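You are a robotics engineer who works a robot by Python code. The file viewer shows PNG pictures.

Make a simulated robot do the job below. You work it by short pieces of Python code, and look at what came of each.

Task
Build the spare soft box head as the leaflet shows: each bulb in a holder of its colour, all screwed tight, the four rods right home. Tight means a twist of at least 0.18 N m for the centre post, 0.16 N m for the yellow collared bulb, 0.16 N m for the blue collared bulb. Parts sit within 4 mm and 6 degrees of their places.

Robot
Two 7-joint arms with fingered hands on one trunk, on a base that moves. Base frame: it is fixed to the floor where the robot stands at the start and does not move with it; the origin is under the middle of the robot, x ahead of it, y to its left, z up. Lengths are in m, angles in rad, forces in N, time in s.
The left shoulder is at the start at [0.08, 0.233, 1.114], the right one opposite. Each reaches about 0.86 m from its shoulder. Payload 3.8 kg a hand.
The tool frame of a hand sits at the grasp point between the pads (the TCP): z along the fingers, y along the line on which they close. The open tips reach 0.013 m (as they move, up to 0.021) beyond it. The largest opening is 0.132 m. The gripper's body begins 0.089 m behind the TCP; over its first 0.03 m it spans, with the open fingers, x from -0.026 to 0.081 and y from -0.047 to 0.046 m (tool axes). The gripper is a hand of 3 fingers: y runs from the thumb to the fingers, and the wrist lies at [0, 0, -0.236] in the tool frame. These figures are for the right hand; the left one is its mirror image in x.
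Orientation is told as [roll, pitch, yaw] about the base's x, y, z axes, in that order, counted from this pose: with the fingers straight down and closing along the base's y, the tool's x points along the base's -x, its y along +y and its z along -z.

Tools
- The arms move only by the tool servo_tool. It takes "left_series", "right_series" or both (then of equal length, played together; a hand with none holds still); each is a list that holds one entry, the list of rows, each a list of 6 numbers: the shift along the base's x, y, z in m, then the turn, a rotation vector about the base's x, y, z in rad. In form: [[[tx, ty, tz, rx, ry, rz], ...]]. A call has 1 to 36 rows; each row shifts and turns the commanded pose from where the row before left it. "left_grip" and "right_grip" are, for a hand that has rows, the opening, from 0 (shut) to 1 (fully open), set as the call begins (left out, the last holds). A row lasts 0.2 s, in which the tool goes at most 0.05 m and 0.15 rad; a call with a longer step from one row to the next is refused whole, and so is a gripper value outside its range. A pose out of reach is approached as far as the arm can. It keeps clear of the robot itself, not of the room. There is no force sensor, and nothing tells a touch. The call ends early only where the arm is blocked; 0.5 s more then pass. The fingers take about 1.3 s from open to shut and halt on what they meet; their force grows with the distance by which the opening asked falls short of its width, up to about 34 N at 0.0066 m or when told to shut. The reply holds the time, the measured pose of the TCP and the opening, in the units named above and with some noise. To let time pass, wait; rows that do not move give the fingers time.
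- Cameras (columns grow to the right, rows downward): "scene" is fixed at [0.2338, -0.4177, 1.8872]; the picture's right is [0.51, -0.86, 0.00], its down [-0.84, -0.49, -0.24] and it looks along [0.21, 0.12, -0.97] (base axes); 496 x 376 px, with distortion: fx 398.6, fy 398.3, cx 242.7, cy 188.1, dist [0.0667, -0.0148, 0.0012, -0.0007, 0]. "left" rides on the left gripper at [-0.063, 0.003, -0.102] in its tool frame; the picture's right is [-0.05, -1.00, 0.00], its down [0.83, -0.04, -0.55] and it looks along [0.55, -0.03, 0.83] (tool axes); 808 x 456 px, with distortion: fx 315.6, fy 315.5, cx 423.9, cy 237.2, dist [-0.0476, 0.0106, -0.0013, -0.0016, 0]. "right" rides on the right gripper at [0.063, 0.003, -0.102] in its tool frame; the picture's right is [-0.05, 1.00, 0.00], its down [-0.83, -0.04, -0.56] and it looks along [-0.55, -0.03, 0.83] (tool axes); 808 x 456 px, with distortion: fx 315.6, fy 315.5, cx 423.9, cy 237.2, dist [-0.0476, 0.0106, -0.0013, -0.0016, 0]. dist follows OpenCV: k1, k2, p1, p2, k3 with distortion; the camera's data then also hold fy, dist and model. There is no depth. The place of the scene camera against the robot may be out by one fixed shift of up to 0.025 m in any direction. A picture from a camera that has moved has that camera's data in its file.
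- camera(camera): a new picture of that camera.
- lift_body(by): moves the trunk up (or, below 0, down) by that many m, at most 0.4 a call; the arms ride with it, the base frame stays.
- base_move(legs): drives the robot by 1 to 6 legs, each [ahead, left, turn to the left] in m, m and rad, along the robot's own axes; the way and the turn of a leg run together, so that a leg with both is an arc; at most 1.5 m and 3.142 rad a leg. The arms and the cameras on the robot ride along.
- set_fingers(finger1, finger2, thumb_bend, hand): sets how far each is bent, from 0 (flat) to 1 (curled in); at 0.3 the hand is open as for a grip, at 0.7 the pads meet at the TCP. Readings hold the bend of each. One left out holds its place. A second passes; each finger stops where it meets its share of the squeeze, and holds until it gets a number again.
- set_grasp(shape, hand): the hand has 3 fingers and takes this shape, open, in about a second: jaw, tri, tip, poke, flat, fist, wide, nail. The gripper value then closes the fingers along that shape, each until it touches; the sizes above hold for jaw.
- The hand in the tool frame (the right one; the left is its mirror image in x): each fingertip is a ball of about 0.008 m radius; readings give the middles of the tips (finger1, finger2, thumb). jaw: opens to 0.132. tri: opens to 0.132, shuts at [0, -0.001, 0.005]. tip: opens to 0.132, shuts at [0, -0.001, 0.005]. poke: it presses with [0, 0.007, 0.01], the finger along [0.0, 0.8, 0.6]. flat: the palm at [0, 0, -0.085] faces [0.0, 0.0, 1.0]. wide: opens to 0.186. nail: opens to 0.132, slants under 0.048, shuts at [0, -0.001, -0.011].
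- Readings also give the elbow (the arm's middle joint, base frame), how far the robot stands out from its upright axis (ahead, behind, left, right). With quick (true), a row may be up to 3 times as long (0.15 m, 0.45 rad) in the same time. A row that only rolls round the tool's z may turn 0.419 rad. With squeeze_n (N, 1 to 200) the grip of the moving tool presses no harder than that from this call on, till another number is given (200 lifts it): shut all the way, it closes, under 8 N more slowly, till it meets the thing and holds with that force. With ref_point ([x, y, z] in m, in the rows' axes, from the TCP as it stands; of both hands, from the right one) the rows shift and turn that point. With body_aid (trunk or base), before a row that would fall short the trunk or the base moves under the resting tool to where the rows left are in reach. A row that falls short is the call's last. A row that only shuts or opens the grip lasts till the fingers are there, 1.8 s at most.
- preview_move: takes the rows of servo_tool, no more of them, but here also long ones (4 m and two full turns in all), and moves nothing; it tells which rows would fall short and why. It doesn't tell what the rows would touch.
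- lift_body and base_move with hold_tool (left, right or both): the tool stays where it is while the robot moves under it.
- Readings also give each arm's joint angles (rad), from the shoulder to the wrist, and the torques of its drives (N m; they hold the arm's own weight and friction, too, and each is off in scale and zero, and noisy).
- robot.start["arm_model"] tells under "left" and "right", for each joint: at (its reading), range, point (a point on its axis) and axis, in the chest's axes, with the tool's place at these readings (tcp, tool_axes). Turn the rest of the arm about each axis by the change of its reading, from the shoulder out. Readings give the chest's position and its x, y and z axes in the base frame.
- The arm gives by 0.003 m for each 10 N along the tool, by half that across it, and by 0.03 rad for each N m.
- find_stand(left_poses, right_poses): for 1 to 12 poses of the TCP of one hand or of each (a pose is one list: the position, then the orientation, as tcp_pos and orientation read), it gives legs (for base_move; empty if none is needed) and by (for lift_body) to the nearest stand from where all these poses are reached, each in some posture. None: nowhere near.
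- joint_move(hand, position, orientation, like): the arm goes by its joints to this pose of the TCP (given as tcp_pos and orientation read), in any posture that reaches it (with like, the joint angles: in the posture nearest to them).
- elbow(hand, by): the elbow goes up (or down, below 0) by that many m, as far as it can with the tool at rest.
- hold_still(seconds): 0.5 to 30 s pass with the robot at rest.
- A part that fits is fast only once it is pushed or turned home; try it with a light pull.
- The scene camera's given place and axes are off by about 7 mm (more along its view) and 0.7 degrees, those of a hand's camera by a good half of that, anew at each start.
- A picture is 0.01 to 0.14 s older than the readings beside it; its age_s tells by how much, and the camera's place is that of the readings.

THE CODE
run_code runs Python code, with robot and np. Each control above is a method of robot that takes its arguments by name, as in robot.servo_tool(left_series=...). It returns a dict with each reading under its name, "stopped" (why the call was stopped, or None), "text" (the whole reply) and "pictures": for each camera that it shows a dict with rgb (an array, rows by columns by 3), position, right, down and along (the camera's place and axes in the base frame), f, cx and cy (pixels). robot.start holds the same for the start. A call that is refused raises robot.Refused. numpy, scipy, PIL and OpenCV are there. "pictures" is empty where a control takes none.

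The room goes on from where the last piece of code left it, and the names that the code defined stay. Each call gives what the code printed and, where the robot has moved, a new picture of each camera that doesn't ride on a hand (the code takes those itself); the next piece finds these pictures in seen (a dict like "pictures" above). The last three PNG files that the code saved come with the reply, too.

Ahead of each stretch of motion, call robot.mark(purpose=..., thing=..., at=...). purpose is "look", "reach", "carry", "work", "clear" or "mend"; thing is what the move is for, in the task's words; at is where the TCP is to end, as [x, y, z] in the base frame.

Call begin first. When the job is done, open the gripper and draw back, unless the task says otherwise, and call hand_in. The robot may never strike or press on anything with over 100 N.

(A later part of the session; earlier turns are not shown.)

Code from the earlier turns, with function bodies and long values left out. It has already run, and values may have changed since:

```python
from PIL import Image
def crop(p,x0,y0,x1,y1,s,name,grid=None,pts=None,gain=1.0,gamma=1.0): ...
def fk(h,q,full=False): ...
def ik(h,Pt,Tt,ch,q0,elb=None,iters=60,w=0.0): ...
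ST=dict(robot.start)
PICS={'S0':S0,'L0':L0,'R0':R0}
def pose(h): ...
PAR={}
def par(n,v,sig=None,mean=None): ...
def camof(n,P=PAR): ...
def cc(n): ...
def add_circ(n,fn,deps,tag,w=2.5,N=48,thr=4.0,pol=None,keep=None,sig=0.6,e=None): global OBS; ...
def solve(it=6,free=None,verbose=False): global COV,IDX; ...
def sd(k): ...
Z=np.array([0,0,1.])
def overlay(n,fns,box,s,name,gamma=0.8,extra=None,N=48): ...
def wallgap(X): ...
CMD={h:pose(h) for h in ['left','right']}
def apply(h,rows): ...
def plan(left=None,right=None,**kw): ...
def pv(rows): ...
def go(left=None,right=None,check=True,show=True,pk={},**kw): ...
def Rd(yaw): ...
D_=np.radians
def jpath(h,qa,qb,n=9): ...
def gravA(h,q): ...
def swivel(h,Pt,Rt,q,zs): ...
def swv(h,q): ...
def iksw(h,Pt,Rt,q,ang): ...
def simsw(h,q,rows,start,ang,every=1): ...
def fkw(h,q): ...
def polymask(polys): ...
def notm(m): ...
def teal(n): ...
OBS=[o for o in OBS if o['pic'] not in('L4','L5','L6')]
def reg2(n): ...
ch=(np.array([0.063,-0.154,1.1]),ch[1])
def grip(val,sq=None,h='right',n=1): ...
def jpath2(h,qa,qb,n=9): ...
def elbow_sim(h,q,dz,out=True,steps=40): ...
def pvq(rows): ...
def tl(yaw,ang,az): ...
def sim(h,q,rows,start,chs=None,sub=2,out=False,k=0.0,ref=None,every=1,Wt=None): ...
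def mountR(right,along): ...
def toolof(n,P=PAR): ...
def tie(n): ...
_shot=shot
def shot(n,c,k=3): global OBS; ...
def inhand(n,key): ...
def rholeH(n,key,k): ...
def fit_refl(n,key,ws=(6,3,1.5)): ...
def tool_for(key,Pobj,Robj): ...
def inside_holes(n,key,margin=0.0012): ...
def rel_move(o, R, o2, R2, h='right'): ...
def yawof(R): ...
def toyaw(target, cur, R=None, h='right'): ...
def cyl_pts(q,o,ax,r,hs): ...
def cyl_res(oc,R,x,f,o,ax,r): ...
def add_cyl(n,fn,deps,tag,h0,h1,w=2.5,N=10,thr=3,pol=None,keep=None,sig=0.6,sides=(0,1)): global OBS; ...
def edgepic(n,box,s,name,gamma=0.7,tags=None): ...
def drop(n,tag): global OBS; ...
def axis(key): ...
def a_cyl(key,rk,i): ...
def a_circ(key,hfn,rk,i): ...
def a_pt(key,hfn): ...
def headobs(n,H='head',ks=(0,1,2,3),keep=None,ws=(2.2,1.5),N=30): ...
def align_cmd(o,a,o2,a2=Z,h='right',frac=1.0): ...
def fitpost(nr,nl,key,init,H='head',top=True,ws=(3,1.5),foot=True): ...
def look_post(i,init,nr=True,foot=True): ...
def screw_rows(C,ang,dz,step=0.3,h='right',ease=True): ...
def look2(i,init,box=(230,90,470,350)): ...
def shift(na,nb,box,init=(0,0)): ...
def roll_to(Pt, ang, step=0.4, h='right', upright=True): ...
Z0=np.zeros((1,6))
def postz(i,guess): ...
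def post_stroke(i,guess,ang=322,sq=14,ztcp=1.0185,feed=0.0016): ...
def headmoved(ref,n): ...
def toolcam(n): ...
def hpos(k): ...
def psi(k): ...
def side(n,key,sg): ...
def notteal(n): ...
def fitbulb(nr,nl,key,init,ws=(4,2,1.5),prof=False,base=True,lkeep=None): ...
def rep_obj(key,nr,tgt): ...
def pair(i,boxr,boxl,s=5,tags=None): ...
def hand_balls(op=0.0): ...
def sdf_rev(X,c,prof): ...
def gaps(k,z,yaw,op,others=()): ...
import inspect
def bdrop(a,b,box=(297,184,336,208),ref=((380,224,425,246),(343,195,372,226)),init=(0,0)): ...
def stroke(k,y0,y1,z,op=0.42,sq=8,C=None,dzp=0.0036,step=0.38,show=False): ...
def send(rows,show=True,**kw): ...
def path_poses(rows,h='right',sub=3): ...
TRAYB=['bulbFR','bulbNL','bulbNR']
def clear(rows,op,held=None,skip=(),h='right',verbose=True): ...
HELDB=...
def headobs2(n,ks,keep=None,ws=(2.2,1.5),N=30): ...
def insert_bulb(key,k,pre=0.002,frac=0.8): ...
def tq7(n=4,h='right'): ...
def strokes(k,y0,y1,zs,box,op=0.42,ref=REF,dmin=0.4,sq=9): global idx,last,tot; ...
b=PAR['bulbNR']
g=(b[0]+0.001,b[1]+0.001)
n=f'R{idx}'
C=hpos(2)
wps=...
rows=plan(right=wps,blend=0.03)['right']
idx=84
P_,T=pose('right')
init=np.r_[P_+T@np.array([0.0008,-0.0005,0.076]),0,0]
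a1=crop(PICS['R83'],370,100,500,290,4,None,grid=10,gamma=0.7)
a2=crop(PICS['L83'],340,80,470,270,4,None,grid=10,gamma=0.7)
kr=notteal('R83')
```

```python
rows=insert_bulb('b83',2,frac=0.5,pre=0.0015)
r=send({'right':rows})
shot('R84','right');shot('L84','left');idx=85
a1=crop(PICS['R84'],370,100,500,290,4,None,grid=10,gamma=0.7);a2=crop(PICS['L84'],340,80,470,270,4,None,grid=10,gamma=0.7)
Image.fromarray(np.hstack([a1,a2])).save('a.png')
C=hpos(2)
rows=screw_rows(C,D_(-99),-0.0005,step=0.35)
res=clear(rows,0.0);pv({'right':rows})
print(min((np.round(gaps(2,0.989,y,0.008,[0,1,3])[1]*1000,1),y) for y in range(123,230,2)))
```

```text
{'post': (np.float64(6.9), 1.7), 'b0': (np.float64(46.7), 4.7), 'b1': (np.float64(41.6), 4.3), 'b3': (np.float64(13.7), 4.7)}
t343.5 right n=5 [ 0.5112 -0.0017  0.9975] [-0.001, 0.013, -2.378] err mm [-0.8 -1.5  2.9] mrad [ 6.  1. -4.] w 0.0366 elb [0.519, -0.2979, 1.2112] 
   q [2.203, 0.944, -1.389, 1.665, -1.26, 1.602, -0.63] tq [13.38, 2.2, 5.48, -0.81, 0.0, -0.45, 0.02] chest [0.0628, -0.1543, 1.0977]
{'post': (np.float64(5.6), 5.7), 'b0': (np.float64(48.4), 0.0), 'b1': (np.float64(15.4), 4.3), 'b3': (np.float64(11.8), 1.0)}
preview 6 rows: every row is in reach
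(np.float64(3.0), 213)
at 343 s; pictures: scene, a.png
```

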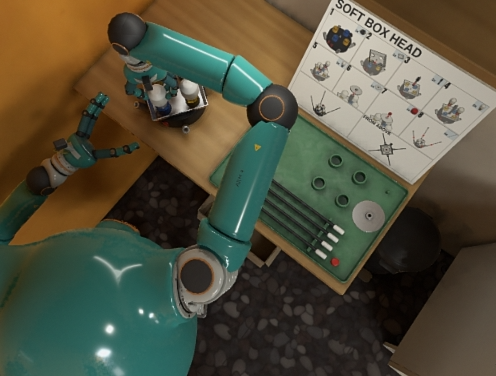

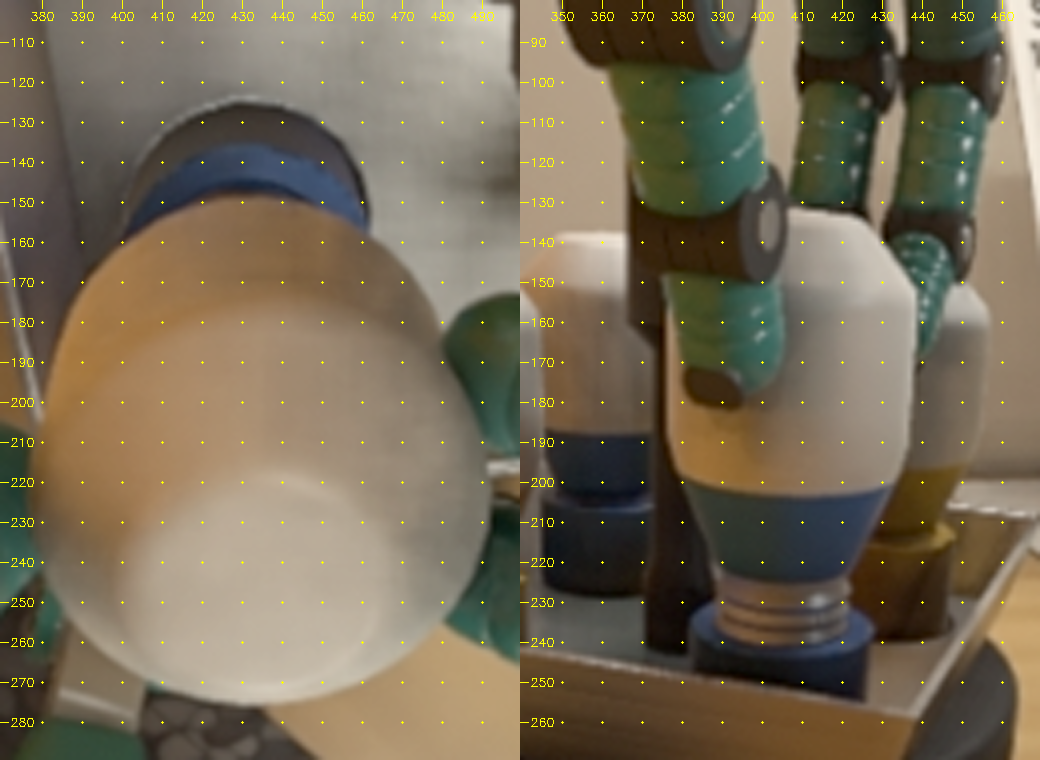

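```python
robot.mark(purpose='work',thing='second blue bulb',at=[C[0],C[1],0.989])
r=send({'right':rows})
shot('L85','left');idx=86;last='L85'
BX2=(392,196,420,222);REF2=((346,180,366,226),(298,195,340,236))
d=bdrop('L84','L85',box=BX2,ref=REF2,init=(0,1));tot=d[1]
crop(PICS['L85'],340,80,470,270,4,'a.png',grid=10,gamma=0.7)
```

```text
t345.0 right n=6 [5.114e-01 1.000e-04 9.961e-01] [0.0, 0.007, 2.177] err mm [-1.8  1.5  2. ] mrad [ 4. -2. -5.] w 0.0375 elb [0.5101, -0.3001, 1.2427] 
   q [2.314, 0.942, -1.569, 1.649, -1.171, 1.508, 1.052] tq [13.4, 1.72, 4.72, -0.74, 0.48, 0.65, 0.07] chest [0.0634, -0.1531, 1.1]
bulb [-0.43  0.58] ref [ 0.59 -0.59] rel px [-1.02  1.17]
at 345 s; pictures: scene, a.png
```

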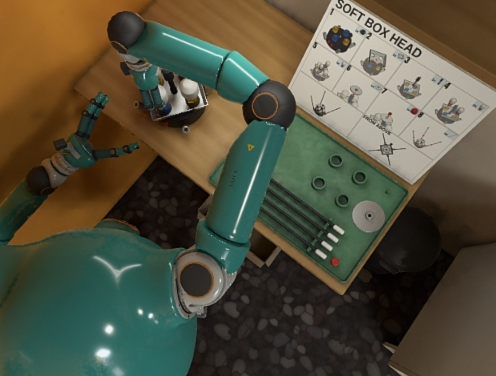

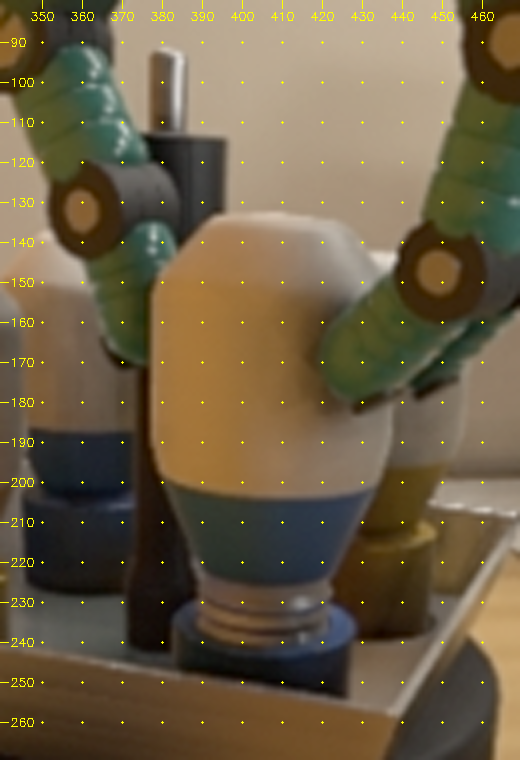

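```python
strokes(2,228,123,[0.9955-0.0006*i for i in range(9)],BX2,op=0.40,ref=REF2,dmin=0.6)
crop(PICS[last],340,80,470,270,4,'a.png',grid=10,gamma=0.7)
```

```text
t 350.3 P [ 0.5102 -0.0011  0.9957] err [-1.8  0.2  1.2] mrad [-1.  1. -6.] w 0.0369 J7 free 0.07 J7 0.1 tq [15.85, 3.08, 6.87, -1.34, 0.55, 0.97] q [2.311, 0.949, -1.567, 1.658, -1.169, 1.499, 1.089]
bulb [0.84 1.45] ref [ 0.23 -0.05] rel px [0.61 1.5 ]
t 355.3 P [ 5.115e-01 -5.000e-04  9.945e-01] err [-0.5  0.8  0.7] mrad [-1. -6. -6.] w 0.0387 J7 free -0.02 J7 0.09 tq [16.28, 2.71, 6.73, -1.2, 0.9, 0.67] q [2.313, 0.946, -1.574, 1.658, -1.173, 1.494, 1.093]
bulb [-0.13  2.19] ref [0.045 0.795] rel px [-0.18  1.4 ]
t 360.3 P [0.5119 0.0013 0.9927] err [-0.1  2.6 -0.6] mrad [ 7.  2. -3.] w 0.0379 J7 free -0.05 J7 0.11 tq [15.31, 3.29, 6.28, -1.31, 0.43, 1.33] q [2.278, 0.948, -1.539, 1.658, -1.19, 1.504, 1.093]
bulb [-0.04  0.52] ref [ 0.    -0.735] rel px [-0.04  1.26]
t 365.4 P [0.5108 0.     0.9928] err [-1.2  1.3  0.1] mrad [  1.  -0. -10.] w 0.0376 J7 free 0.03 J7 0.08 tq [16.09, 2.5, 6.78, -0.97, 0.85, 0.32] q [2.314, 0.951, -1.574, 1.662, -1.169, 1.492, 1.093]
bulb [-0.42  1.23] ref [-0.41 -0.22] rel px [-0.01  1.45]
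t 370.2 P [ 5.129e-01 -5.000e-04  9.918e-01] err [ 0.9  0.8 -0.3] mrad [ 5. -0. -1.] w 0.0373 J7 free -0.01 J7 0.07 tq [15.35, 2.43, 6.93, -1.17, 1.04, 1.06] q [2.3, 0.953, -1.562, 1.663, -1.178, 1.494, 1.089]
bulb [-0.09  1.38] ref [0.315 0.095] rel px [-0.4   1.28]
t 375.6 P [ 0.5102 -0.0013  0.9917] err [-1.8 -0.   0.2] mrad [ 2.  0. -7.] w 0.0376 J7 free 0.07 J7 0.09 tq [15.74, 3.11, 6.61, -0.93, 0.46, 0.75] q [2.316, 0.953, -1.571, 1.663, -1.173, 1.494, 1.093]
bulb [0.04 1.59] ref [-0.015  0.105] rel px [0.06 1.48]
t 381.3 P [ 0.5106 -0.001   0.9921] err [-1.4  0.3  1.2] mrad [  0.   1. -10.] w 0.037 J7 free 0.0 J7 0.04 tq [15.75, 2.97, 5.81, -1.08, 0.23, 1.05] q [2.3, 0.948, -1.562, 1.662, -1.178, 1.496, 1.094]
bulb [-0.49  1.42] ref [0.045 0.21 ] rel px [-0.54  1.21]
t 386.7 P [ 5.116e-01 -5.000e-04  9.897e-01] err [-0.4  0.8 -0.6] mrad [ 5. -3. -2.] w 0.0373 J7 free 0.05 J7 0.08 tq [15.95, 3.35, 6.27, -0.74, 0.8, 0.97] q [2.286, 0.949, -1.552, 1.667, -1.192, 1.494, 1.094]
bulb [0.08 0.98] ref [-0.005 -0.465] rel px [0.08 1.44]
t 392.0 P [ 0.5105 -0.001   0.9882] err [-1.5  0.3 -1.5] mrad [ -0.  -4. -12.] w 0.0392 J7 free -0.02 J7 0.02 tq [15.4, 3.01, 7.37, -1.26, 0.84, 0.45] q [2.306, 0.951, -1.562, 1.669, -1.183, 1.496, 1.103]
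bulb [-0.95 -1.6 ] ref [-0.505 -2.78 ] rel px [-0.44  1.18]
total px 13.375
at 392 s; pictures: scene, a.png
```

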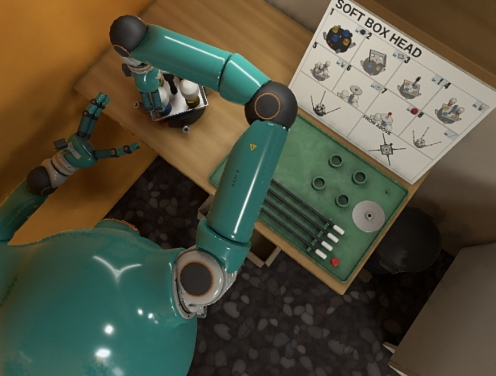

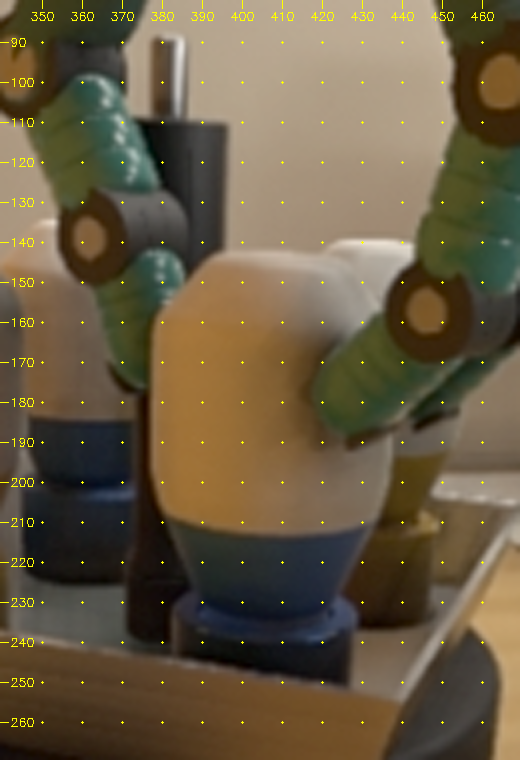

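```python
t=stroke(2,220,142,0.990,op=0.40,sq=15,dzp=0.0025,step=0.3)
tq7(2)
n=f'L{idx}';idx+=1;shot(n,'left');d=bdrop(last,n,box=(392,206,420,232),ref=REF2,init=(0,2));last=n
crop(PICS[last],260,60,500,300,3.5,'a.png',grid=10,gamma=0.7)
```

```text
t 397.4 P [ 5.109e-01 -5.000e-04  9.881e-01] err [-1.1  0.8 -1.4] mrad [ 1. -4.  5.] w 0.0361 J7 free 0.07 J7 0.66 tq [15.83, 3.62, 6.64, -1.22, 0.72, 0.72] q [2.253, 0.948, -1.51, 1.667, -1.215, 1.522, 0.764]
t 398.0 tq mean [15.74  3.59  6.78 -1.33  0.62  0.75  0.6 ] J7 [0.59 0.6 ] yaw err [5. 7.]
bulb [0.84 4.35] ref [0.555 3.025] rel px [0.28 1.32]
at 398 s; pictures: scene, a.png
```

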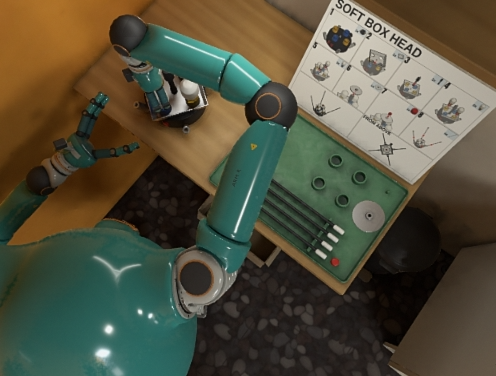

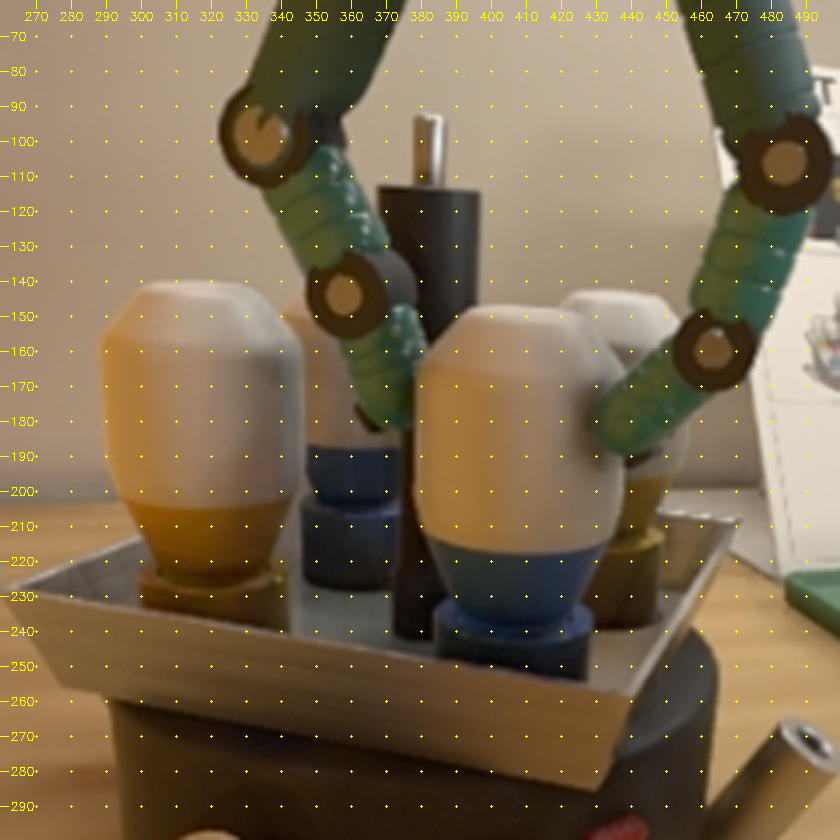

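```python
PLACED=[0,1,2,3]
print(PAR['disc'],PAR['cap'],[k for k in PAR if not k.startswith('pic_')])
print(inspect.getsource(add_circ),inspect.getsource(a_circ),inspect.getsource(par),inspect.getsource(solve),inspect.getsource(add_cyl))
print([(o['pic'],o['tag']) for o in OBS if 'disc' in o['tag'] or 'cap' in o['tag']])
a1=crop(PICS['R48'],570,110,650,190,7,None,grid=10,gamma=0.9);a2=crop(PICS['R47'],545,90,625,170,7,None,grid=10,gamma=0.9)
a3=crop(PICS['R82'],350,300,430,380,7,None,grid=10,gamma=0.8);a4=crop(PICS['R81'],355,270,435,350,7,None,grid=10,gamma=0.8)
Image.fromarray(np.vstack([np.hstack([a1,a2]),np.hstack([a3,a4])])).save('a.png')
```

```text
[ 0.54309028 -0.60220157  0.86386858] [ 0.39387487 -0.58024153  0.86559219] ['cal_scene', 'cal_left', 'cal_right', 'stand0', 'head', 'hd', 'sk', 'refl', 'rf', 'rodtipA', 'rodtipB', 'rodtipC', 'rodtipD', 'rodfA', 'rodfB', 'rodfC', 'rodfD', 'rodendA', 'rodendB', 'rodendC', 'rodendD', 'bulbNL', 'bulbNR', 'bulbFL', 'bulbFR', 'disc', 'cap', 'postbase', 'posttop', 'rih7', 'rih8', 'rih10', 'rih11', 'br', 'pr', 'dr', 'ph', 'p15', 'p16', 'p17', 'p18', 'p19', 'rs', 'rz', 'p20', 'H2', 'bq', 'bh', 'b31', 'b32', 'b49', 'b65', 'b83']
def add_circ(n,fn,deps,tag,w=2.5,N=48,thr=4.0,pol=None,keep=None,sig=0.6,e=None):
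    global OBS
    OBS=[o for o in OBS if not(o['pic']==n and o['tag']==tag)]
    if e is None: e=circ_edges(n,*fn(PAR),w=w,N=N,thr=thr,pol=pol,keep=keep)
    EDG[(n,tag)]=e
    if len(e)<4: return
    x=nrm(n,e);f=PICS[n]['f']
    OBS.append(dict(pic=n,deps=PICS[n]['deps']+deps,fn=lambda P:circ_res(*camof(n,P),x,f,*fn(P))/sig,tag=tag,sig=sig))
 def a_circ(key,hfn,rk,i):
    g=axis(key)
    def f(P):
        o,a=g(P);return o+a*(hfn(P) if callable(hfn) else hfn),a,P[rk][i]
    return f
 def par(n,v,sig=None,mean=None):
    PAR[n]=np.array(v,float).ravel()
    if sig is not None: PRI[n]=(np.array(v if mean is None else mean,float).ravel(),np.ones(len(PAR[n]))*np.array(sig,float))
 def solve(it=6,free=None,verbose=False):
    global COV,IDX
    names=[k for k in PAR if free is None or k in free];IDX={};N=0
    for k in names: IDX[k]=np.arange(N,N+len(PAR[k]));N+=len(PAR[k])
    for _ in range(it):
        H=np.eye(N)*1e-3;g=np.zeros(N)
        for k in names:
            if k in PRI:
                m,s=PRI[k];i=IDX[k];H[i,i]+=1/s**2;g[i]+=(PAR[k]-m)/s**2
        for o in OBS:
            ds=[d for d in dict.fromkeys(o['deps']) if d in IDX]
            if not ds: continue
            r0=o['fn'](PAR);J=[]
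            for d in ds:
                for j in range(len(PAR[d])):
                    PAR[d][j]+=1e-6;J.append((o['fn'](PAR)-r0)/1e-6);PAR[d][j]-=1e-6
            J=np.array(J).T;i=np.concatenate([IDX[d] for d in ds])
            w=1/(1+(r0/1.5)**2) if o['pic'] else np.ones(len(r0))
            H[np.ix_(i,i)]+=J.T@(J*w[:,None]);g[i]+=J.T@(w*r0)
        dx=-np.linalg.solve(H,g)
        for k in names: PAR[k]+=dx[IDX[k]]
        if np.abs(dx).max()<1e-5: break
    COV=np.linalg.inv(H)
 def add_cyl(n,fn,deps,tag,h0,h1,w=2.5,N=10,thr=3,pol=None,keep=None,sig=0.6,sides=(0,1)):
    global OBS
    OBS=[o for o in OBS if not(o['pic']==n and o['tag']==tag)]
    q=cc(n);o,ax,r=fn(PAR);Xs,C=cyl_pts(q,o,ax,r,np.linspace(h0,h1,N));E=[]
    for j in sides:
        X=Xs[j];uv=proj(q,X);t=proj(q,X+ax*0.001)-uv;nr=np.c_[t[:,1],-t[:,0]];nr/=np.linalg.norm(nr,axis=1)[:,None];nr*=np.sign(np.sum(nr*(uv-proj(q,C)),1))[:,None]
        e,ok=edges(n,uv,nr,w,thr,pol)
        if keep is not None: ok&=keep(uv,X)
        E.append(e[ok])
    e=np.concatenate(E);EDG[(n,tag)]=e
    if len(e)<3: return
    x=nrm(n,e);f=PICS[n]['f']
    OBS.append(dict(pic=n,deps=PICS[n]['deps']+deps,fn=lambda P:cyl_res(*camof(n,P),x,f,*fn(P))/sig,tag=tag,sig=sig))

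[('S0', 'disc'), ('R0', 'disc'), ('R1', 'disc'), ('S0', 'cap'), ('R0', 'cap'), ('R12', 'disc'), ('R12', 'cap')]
at 398 s; pictures: a.png
```

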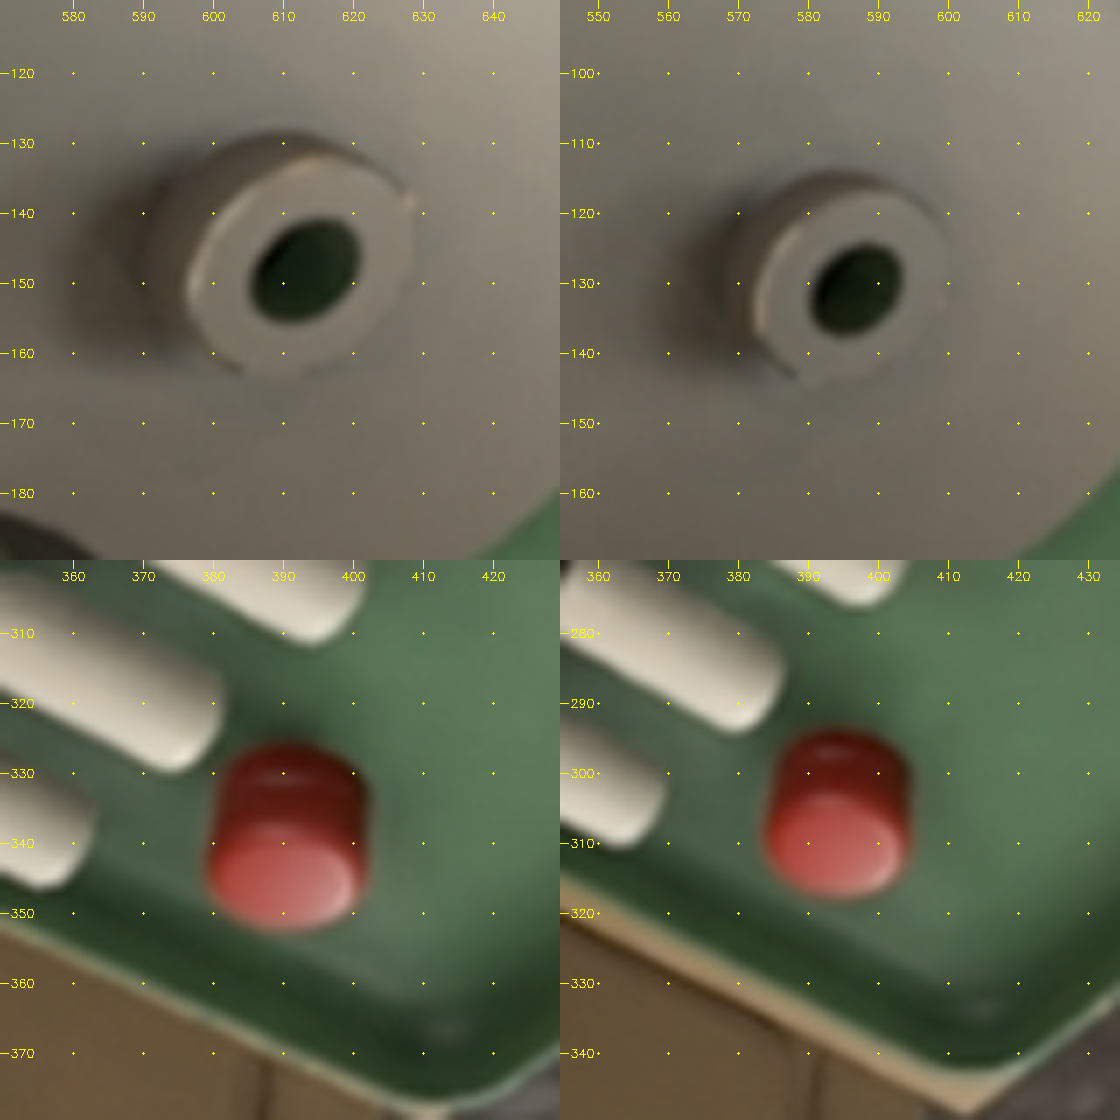

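```python
par('dk',[0.5431,-0.6022,0.8639,0,0],[.004,.004,.004,.003,.003])
par('dq',[0.004,0.0085,0.0418],[.001,.001,.002]);par('dh',[-0.009],[.003])
for w in (3,2,1.5):
    for n in ('R47','R48'):
        kk=notteal(n)
        add_circ(n,a_circ('dk',0.0,'dq',0),['dk','dq'],'dhole',w=w,N=32,thr=4,pol=[1,1,1])
        add_circ(n,a_circ('dk',lambda P:P['dh'][0],'dq',2),['dk','dq','dh'],'drim',w=w+1,N=64,thr=4,keep=kk)
        add_circ(n,a_circ('dk',0.0,'dq',1),['dk','dq'],'dhub',w=w,N=32,thr=2,pol=[-1,-1,-1])
    for n in ('R81','R82'):
        kk=notteal(n)
        add_circ(n,a_circ('dk',lambda P:P['dh'][0],'dq',2),['dk','dq','dh'],'drim',w=w+1,N=64,thr=12,pol=[-1,-1,-1],keep=kk)
    solve(4,free=['dk','dq','dh']+['pic_R47','pic_R48','pic_R81','pic_R82'])
print(PAR['dk'],sd('dk'),PAR['dq'],PAR['dh'],sd('dh'))
par('ck',[0.3939,-0.5802,0.8656,0,0],[.004,.004,.004,.001,.001]);par('cq',[0.008],[.002]);par('chh',[-0.012],[.004])
def capobs(n,w,key='ck',keep=None):
    o,a=axis(key)(PAR);d=cc(n)['position']-o;d[2]=0;d/=np.linalg.norm(d);kk=keep or (lambda uv,X:np.ones(len(uv),bool))
    add_circ(n,a_circ(key,0.0,'cq',0),[key,'cq'],'ctop',w=w,N=32,thr=3,pol=[-1,0,0],keep=kk)
    add_circ(n,a_circ(key,lambda P:P['chh'][0],'cq',0),[key,'cq','chh'],'cbot',w=w,N=32,thr=2,pol=[-1,1,0],keep=lambda uv,X:kk(uv,X)&((X-o)@d>0.002))
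for w in (4,2.5,1.5):
    for n in ('R63','R64','R81','R82'): capobs(n,w)
    solve(4,free=['ck','cq','chh'])
print(PAR['ck'],sd('ck'),PAR['cq'],PAR['chh'],sd('chh'))
a1=overlay('R48',[a_circ('dk',0.0,'dq',0),a_circ('dk',0.0,'dq',1),a_circ('dk',PAR['dh'][0],'dq',1),a_circ('dk',PAR['dh'][0],'dq',2)],(525,55,695,215),5,None)
a2=overlay('R82',[a_circ('ck',0.0,'cq',0),a_circ('ck',PAR['chh'][0],'cq',0)],(365,300,415,380),10,None)
Image.fromarray(np.hstack([a1,a2])).save('a.png')
```

```text
[ 0.54346557 -0.60209767  0.8637892   0.00306115  0.00312703] [0.00051357 0.00043571 0.00096322 0.0023582  0.00222699] [0.00423967 0.00856553 0.04153677] [-0.00910348] [0.00014482]
[ 3.96314497e-01 -5.78647304e-01  8.69120806e-01 -9.50851367e-05
 -1.28003355e-04] [0.00046004 0.00026667 0.00038591 0.00099824 0.00099799] [0.00818687] [-0.01468556] [0.00021343]
at 398 s; pictures: a.png
```

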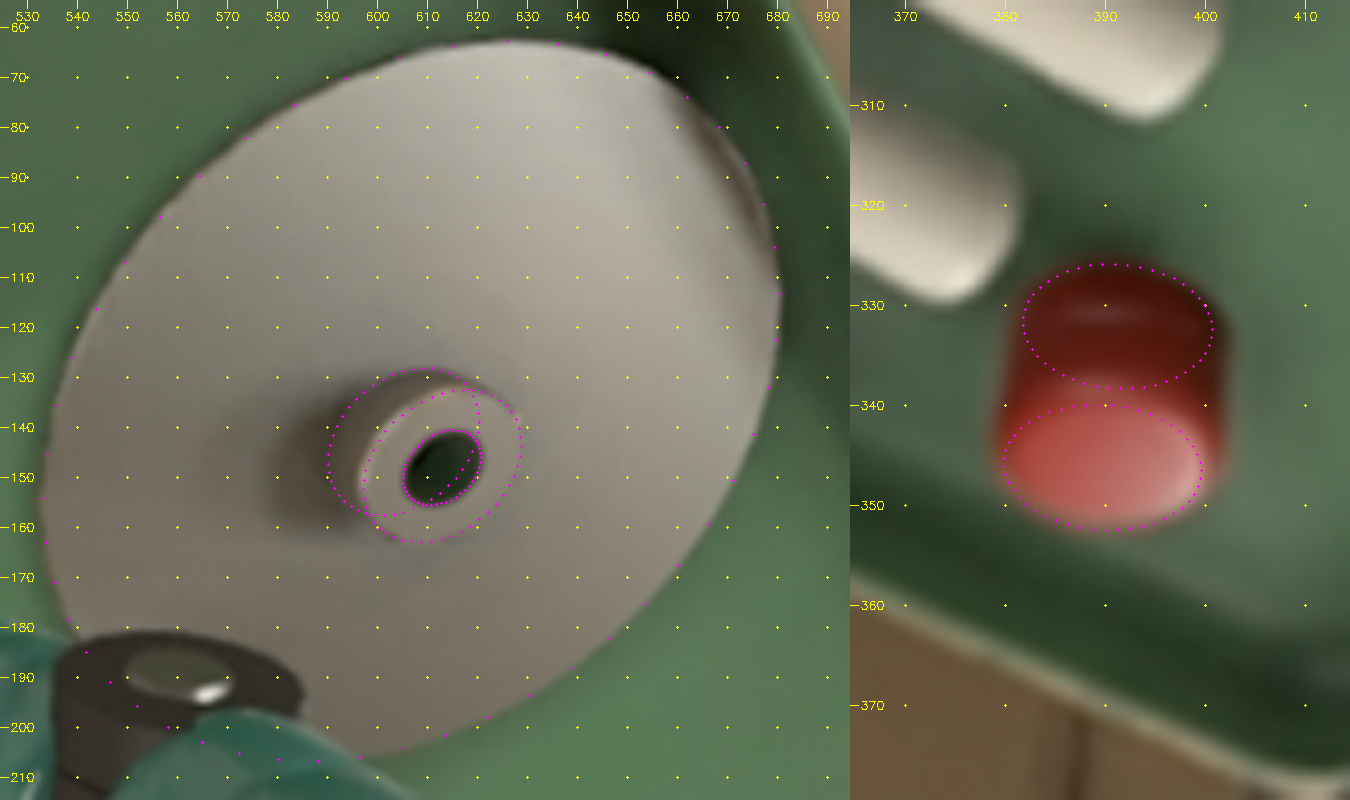

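```python
print(ST['trunk travel left (down, up)'],ST['robot x, y, heading'],ST['stands out'])
am=robot.start['arm_model']['right'];print(am if isinstance(am,list) else {k:v for k,v in am.items()})
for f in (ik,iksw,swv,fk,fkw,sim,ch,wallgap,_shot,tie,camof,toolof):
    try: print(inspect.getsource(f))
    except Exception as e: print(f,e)
print(PAR['stand0'])
C=hpos(2);dk=PAR['dk'][:3];ck=PAR['ck'][:3]
wps=[((C[0],C[1],1.04),Rd(D_(150)),0.025),((0.53,-0.22,1.05),Rd(D_(135))),((dk[0],dk[1],0.97),Rd(D_(110))),((dk[0],dk[1],0.868),None,0.03)]
pv(plan(right=wps))
wps=[((C[0],C[1],1.04),Rd(D_(150)),0.025),((0.53,-0.22,1.05),Rd(D_(135))),((ck[0],ck[1],0.97),Rd(D_(82))),((ck[0],ck[1],0.868),None,0.03)]
pv(plan(right=wps))
print(robot.find_stand(right_poses=[[ck[0],ck[1],0.868,0,0,D_(82)],[0.567,0.002,1.06,0,0,D_(82)]])['text'])
```

```text
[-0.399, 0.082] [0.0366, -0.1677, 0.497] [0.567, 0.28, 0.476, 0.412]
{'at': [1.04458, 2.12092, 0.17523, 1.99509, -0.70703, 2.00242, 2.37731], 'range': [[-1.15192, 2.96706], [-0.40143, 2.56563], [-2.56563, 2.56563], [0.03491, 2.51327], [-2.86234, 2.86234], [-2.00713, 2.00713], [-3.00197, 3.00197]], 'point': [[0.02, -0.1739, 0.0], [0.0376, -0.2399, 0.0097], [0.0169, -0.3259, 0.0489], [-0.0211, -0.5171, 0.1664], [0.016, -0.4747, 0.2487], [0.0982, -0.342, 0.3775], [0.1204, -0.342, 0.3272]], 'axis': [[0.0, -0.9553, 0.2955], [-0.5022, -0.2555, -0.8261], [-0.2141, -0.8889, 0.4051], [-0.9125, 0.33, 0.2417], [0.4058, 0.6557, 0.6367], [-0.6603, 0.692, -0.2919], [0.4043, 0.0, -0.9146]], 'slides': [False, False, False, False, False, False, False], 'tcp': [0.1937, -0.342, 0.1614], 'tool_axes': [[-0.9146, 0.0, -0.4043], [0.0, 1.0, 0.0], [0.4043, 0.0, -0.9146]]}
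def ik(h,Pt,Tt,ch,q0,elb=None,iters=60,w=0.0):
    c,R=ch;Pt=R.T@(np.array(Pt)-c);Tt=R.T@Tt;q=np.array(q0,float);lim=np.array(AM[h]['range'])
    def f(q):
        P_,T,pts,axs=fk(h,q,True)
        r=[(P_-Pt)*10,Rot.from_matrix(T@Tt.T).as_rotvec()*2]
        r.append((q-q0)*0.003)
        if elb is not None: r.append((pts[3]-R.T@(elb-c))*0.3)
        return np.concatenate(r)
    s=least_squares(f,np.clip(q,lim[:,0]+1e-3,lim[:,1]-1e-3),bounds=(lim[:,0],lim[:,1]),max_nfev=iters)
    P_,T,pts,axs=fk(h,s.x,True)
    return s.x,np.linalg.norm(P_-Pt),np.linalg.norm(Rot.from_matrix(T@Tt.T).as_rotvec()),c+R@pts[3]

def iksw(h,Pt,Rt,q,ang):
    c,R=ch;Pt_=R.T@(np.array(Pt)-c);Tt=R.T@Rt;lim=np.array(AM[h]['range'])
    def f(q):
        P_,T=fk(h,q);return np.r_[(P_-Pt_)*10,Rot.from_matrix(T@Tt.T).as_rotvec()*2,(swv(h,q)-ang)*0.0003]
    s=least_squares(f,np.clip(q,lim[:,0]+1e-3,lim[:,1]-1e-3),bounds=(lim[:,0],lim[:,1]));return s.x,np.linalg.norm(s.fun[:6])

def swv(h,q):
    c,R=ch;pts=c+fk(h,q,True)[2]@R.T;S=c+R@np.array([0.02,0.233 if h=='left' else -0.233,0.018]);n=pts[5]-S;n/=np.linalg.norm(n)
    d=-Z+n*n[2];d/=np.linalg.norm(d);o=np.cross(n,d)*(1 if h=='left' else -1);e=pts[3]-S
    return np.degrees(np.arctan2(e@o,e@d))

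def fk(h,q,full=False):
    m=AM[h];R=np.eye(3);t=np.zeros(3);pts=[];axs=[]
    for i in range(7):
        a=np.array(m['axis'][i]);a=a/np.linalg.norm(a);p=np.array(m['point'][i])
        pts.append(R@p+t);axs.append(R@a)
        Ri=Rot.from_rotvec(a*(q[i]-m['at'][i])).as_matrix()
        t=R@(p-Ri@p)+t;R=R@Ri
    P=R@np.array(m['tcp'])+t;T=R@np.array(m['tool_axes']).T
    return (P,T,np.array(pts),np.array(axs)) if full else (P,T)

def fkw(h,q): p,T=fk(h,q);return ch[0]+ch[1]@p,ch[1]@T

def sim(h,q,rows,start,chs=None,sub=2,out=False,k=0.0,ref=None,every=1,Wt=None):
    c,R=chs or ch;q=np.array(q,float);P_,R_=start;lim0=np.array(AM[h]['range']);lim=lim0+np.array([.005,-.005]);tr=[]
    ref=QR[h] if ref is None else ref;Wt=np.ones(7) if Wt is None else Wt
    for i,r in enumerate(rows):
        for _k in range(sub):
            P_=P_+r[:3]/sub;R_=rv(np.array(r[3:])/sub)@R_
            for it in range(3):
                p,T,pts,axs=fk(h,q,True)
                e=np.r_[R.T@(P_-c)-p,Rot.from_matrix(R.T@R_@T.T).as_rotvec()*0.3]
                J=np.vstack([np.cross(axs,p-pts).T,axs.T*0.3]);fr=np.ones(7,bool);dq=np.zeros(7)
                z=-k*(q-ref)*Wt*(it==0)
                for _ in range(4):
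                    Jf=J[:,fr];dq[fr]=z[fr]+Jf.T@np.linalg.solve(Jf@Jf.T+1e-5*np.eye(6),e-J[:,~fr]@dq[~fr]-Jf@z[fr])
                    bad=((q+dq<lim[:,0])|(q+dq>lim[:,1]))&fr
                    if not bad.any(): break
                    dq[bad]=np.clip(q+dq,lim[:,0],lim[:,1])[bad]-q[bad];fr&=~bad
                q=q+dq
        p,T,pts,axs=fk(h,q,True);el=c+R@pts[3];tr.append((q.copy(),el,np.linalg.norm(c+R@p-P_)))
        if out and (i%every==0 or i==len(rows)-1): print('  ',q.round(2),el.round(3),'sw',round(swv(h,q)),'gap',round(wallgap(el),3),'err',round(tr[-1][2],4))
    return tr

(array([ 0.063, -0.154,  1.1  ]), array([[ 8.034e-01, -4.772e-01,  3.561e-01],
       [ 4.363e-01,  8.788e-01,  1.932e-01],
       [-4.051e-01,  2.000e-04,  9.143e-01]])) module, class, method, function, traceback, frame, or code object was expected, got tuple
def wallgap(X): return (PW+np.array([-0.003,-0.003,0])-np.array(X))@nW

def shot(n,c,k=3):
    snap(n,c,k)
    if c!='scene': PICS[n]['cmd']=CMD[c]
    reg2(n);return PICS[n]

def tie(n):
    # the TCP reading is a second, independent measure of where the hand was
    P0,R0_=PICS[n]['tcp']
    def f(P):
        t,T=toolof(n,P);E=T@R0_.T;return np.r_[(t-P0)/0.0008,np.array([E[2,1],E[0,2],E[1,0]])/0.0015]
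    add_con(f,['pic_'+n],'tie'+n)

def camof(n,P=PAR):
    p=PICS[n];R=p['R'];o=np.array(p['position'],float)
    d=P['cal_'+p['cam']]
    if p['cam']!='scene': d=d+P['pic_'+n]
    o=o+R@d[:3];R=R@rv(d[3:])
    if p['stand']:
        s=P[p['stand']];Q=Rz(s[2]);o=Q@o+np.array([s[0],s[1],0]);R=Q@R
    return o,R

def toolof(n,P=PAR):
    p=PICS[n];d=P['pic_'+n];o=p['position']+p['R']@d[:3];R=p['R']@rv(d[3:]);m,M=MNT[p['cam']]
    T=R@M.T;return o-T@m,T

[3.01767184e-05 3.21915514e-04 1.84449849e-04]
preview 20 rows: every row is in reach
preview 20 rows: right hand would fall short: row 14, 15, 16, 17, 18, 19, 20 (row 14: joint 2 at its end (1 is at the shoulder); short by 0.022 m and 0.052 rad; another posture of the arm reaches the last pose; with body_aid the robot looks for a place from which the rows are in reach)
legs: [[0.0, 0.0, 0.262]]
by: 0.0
at 398 s; pictures: scene
```

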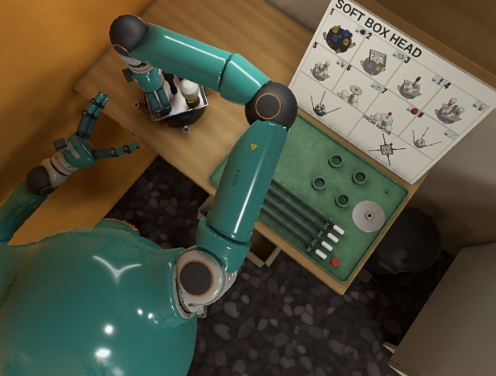

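```python
wps=[((C[0],C[1],1.045),Rd(D_(150)),0.022),((0.525,-0.22,1.05),Rd(D_(135))),((dk[0],dk[1],0.96),Rd(D_(110))),((dk[0],dk[1],0.90),None,0.03)]
rows=plan(right=wps,blend=0.035)['right'];print(len(rows))
res=clear(rows,0.008)
if pv({'right':rows}) and min(v[0] for v in res.values())>0.002:
    robot.mark(purpose='reach',thing='disc',at=[dk[0],dk[1],0.868])
    r=send({'right':np.vstack([Z0,rows])},right_grip=0.40)
    shot('R96','right');shot('L96','left');idx=97
    overlay('R96',[a_circ('dk',0.0,'dq',0),a_circ('dk',0.0,'dq',1),a_circ('dk',PAR['dh'][0],'dq',2)],(280,60,600,330),3,'a.png')
    crop(PICS['L96'],240,60,520,360,3,'b.png',grid=20,gamma=0.7)
```

```text
19
{'post': (np.float64(18.0), 3.0), 'b0': (np.float64(57.5), 0.0), 'b1': (np.float64(9.3), 0.0), 'b2': (np.float64(5.4), 0.0), 'b3': (np.float64(36.3), 4.3), 'leaflet': (np.float64(121.2), 18.7)}
preview 19 rows: every row is in reach
t403.3 right n=20 [ 0.541  -0.603   0.8996] [0.001, 0.004, 1.915] err mm [-2.5 -0.9 -0.4] mrad [-4. -0. -5.] w 0.0531 elb [0.249, -0.6544, 1.1561] 
   q [2.152, 2.484, -1.892, 1.852, -1.45, 1.489, -0.061] tq [-1.48, -2.82, 7.83, -0.5, -0.06, -0.03, -0.03] chest [0.0639, -0.1529, 1.0998]
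at 403 s; pictures: scene, a.png, b.png
```

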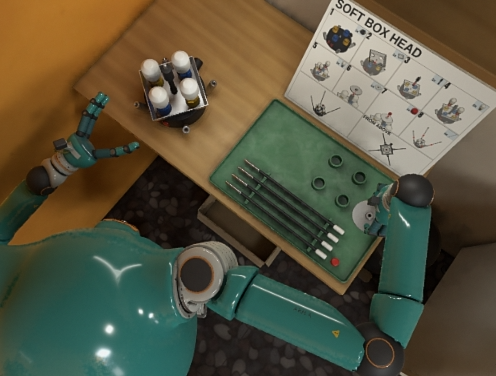

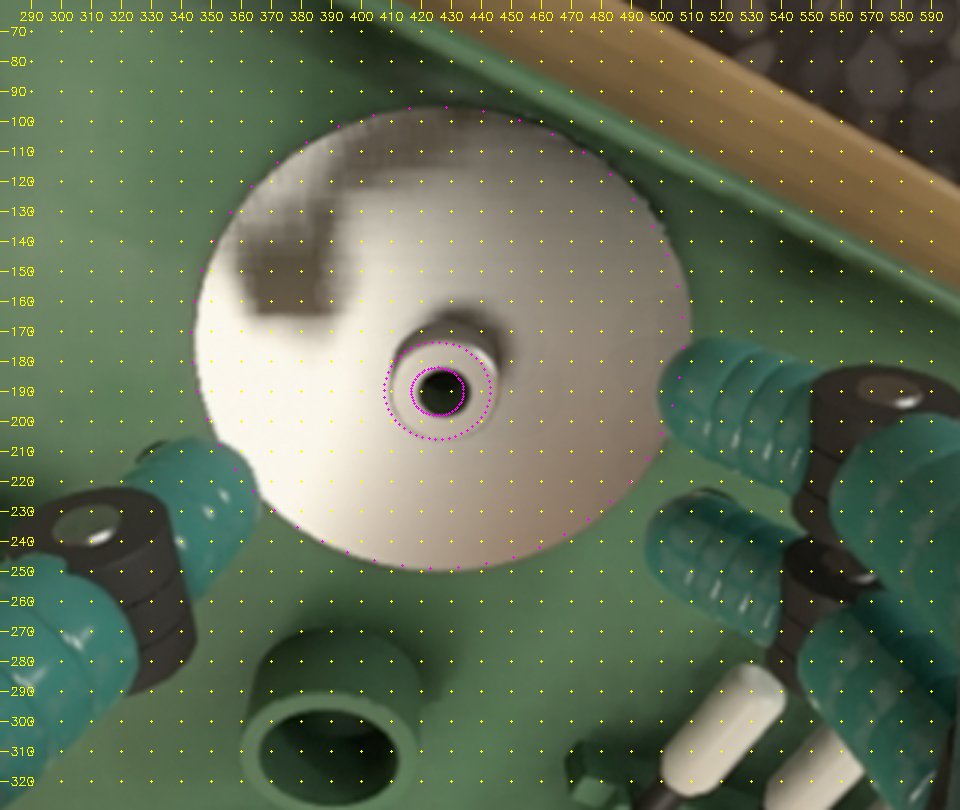

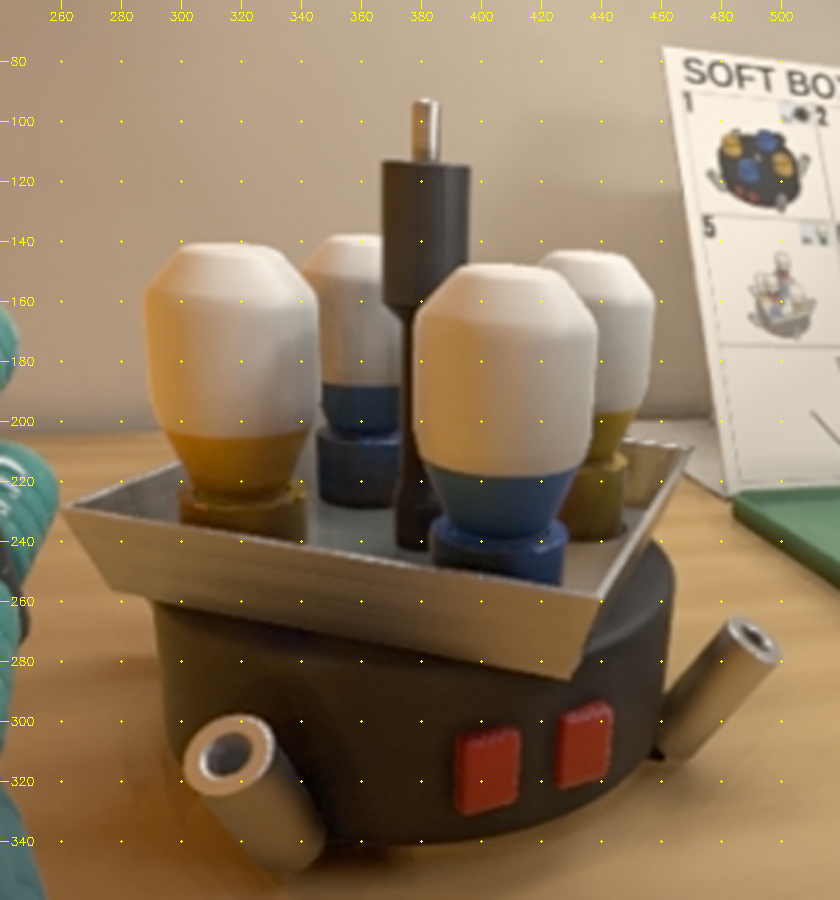

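```python
def discobs(n,key,ws=(3,2,1.5),hub=True):
    kk=notteal(n)
    for w in ws:
        add_circ(n,a_circ(key,0.0,'dq',0),[key,'dq'],'dhole',w=w,N=32,thr=4,pol=[1,1,1],keep=kk)
        add_circ(n,a_circ(key,lambda P:P['dh'][0],'dq',2),[key,'dq','dh'],'drim',w=w+1,N=64,thr=5,pol=[-1,-0.5,-1],keep=kk)
        yield
for _ in discobs('R96','dk'):
    solve(4,free=['dk','dq','dh','pic_R47','pic_R48','pic_R81','pic_R82','pic_R96'])
print(PAR['dk'],sd('dk'),PAR['dq'],PAR['dh'],PAR['pic_R96'])
rep_obj('dk','R96',PAR['dk'][:3]);print(toolof('R96')[0],ST['right_fingertips'])
overlay('R96',[a_circ('dk',0.0,'dq',0),a_circ('dk',0.0,'dq',1),a_circ('dk',PAR['dh'][0],'dq',1),a_circ('dk',PAR['dh'][0],'dq',2)],(390,150,470,220),10,'a.png',N=24)
```

```text
[ 5.42694198e-01 -6.02214384e-01  8.63372303e-01  5.77930653e-04
  1.80435229e-03] [0.0002471  0.00027582 0.00050902 0.00208605 0.00190981] [0.00426598 0.0086122  0.04173322] [-0.00901191] [-0.00029252 -0.00026199  0.00018044  0.00020037  0.00015359 -0.00047753]
dk off mm [0. 0. 0.] tilt [0.001 0.002] sd [0.2 0.3 0.5 2.1 1.9] | in tool [-0.3 -1.6 35.3] [ 0.002  0.    -1.   ] tool-cmd [-2.2 -0.7 -1.3]
[ 0.54128966 -0.60283997  0.89865034] [[0.0128, 0.034, 0.0054], [-0.0119, 0.0338, 0.0048], [-0.0005, -0.0356, 0.0036]]
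at 403 s; pictures: a.png
```

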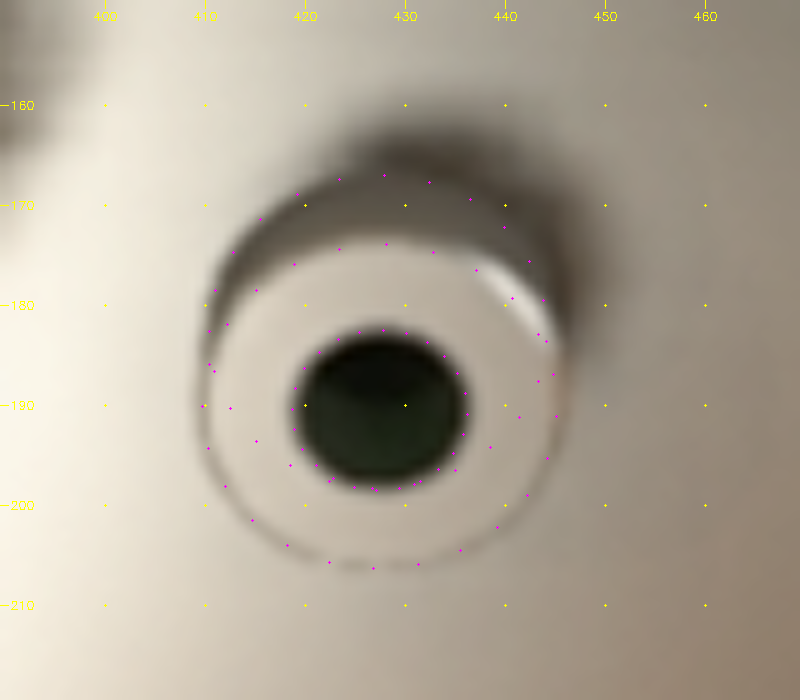

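```python
t,T=toolof('R96');tgt=PAR['dk'][:3]-T@np.array([0,0.002,0.0041])
d=tgt-t;print(d*1000)
P1=CMD['right'][0]+d
r=go(right=[(P1+Z*0.010,None,0.012),(P1,None,0.006)],pk=dict(blend=0.004),right_grip=0.25)
shot('R97','right')
grip(0,10)
shot('R98','right');idx=99
a1=crop(PICS['R97'],340,140,540,320,3,None,grid=10,gamma=0.9);a2=crop(PICS['R98'],340,140,540,320,3,None,grid=10,gamma=0.9)
Image.fromarray(np.hstack([a1,a2])).save('a.png')
```

```text
[  3.28804867   1.31720367 -31.18119745]
preview 5 rows: every row is in reach
t404.8 right n=5 [ 0.5459 -0.6004  0.8696] [0.001, 0.005, 1.915] err mm [-0.9  0.4  0.8] mrad [-5. -1. -5.] w 0.0326 elb [0.2558, -0.6518, 1.1624] 
   q [2.128, 2.449, -1.984, 1.843, -1.461, 1.377, -0.052] tq [-1.47, -3.27, 5.52, -0.81, 0.27, -0.2, 0.01] chest [0.062, -0.1543, 1.1018]
t405.5 right n=1 [ 0.546  -0.5988  0.87  ] [-0.002, 0.006, 1.915] err mm [-0.8  2.   1.2] mrad [-5. -4. -5.] w 0.0195 elb [0.2558, -0.6518, 1.1624] 
   q [2.129, 2.45, -1.984, 1.845, -1.461, 1.372, -0.054] tq [-1.48, -1.84, 5.03, -0.31, -0.02, 0.25, 0.01] chest [0.0622, -0.1542, 1.1017]
   tips [[0.011, 0.0172, 0.0051], [-0.0116, 0.0166, 0.005], [-0.0003, -0.0201, 0.0042]] [0.65, 0.64, 0.64]
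at 405 s; pictures: scene, a.png
```

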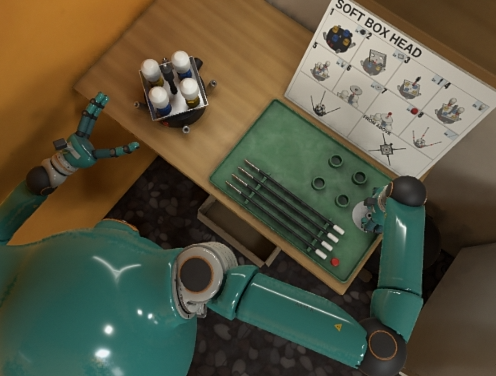

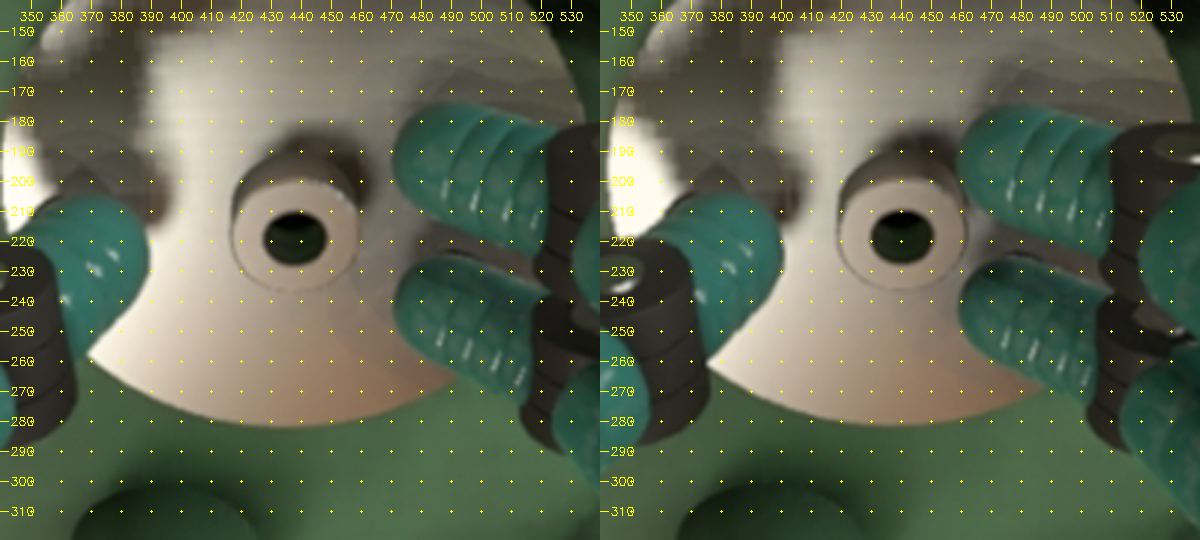

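```python
r=send({'right':np.array([[0,0,0.0022,0,0,0],[0,0,0,0,0,0],[0,0,0,0,0,0]])},right_grip=0,squeeze_n=10)
print(ST['right_fingertips'],ST['right_bend'])
shot('R99','right');idx=100
a1=crop(PICS['R98'],340,140,540,320,3,None,grid=10,gamma=0.9);a2=crop(PICS['R99'],340,140,540,320,3,None,grid=10,gamma=0.9)
Image.fromarray(np.hstack([a1,a2])).save('a.png')
```

```text
t406.6 right n=3 [ 0.546  -0.6008  0.8704] [0.0, 0.004, 1.911] err mm [-0.8 -0.  -0.6] mrad [-4. -1. -9.] w 0.0083 elb [0.2521, -0.6558, 1.1603] 
   q [2.126, 2.45, -1.983, 1.845, -1.459, 1.377, -0.054] tq [-0.67, -3.18, 7.51, -0.57, -0.03, -0.01, -0.02] chest [0.0624, -0.1545, 1.1017]
[[0.0117, 0.011, 0.0042], [-0.0126, 0.0097, 0.0037], [-0.0007, -0.0121, 0.004]] [0.68, 0.69, 0.68]
at 407 s; pictures: scene, a.png
```

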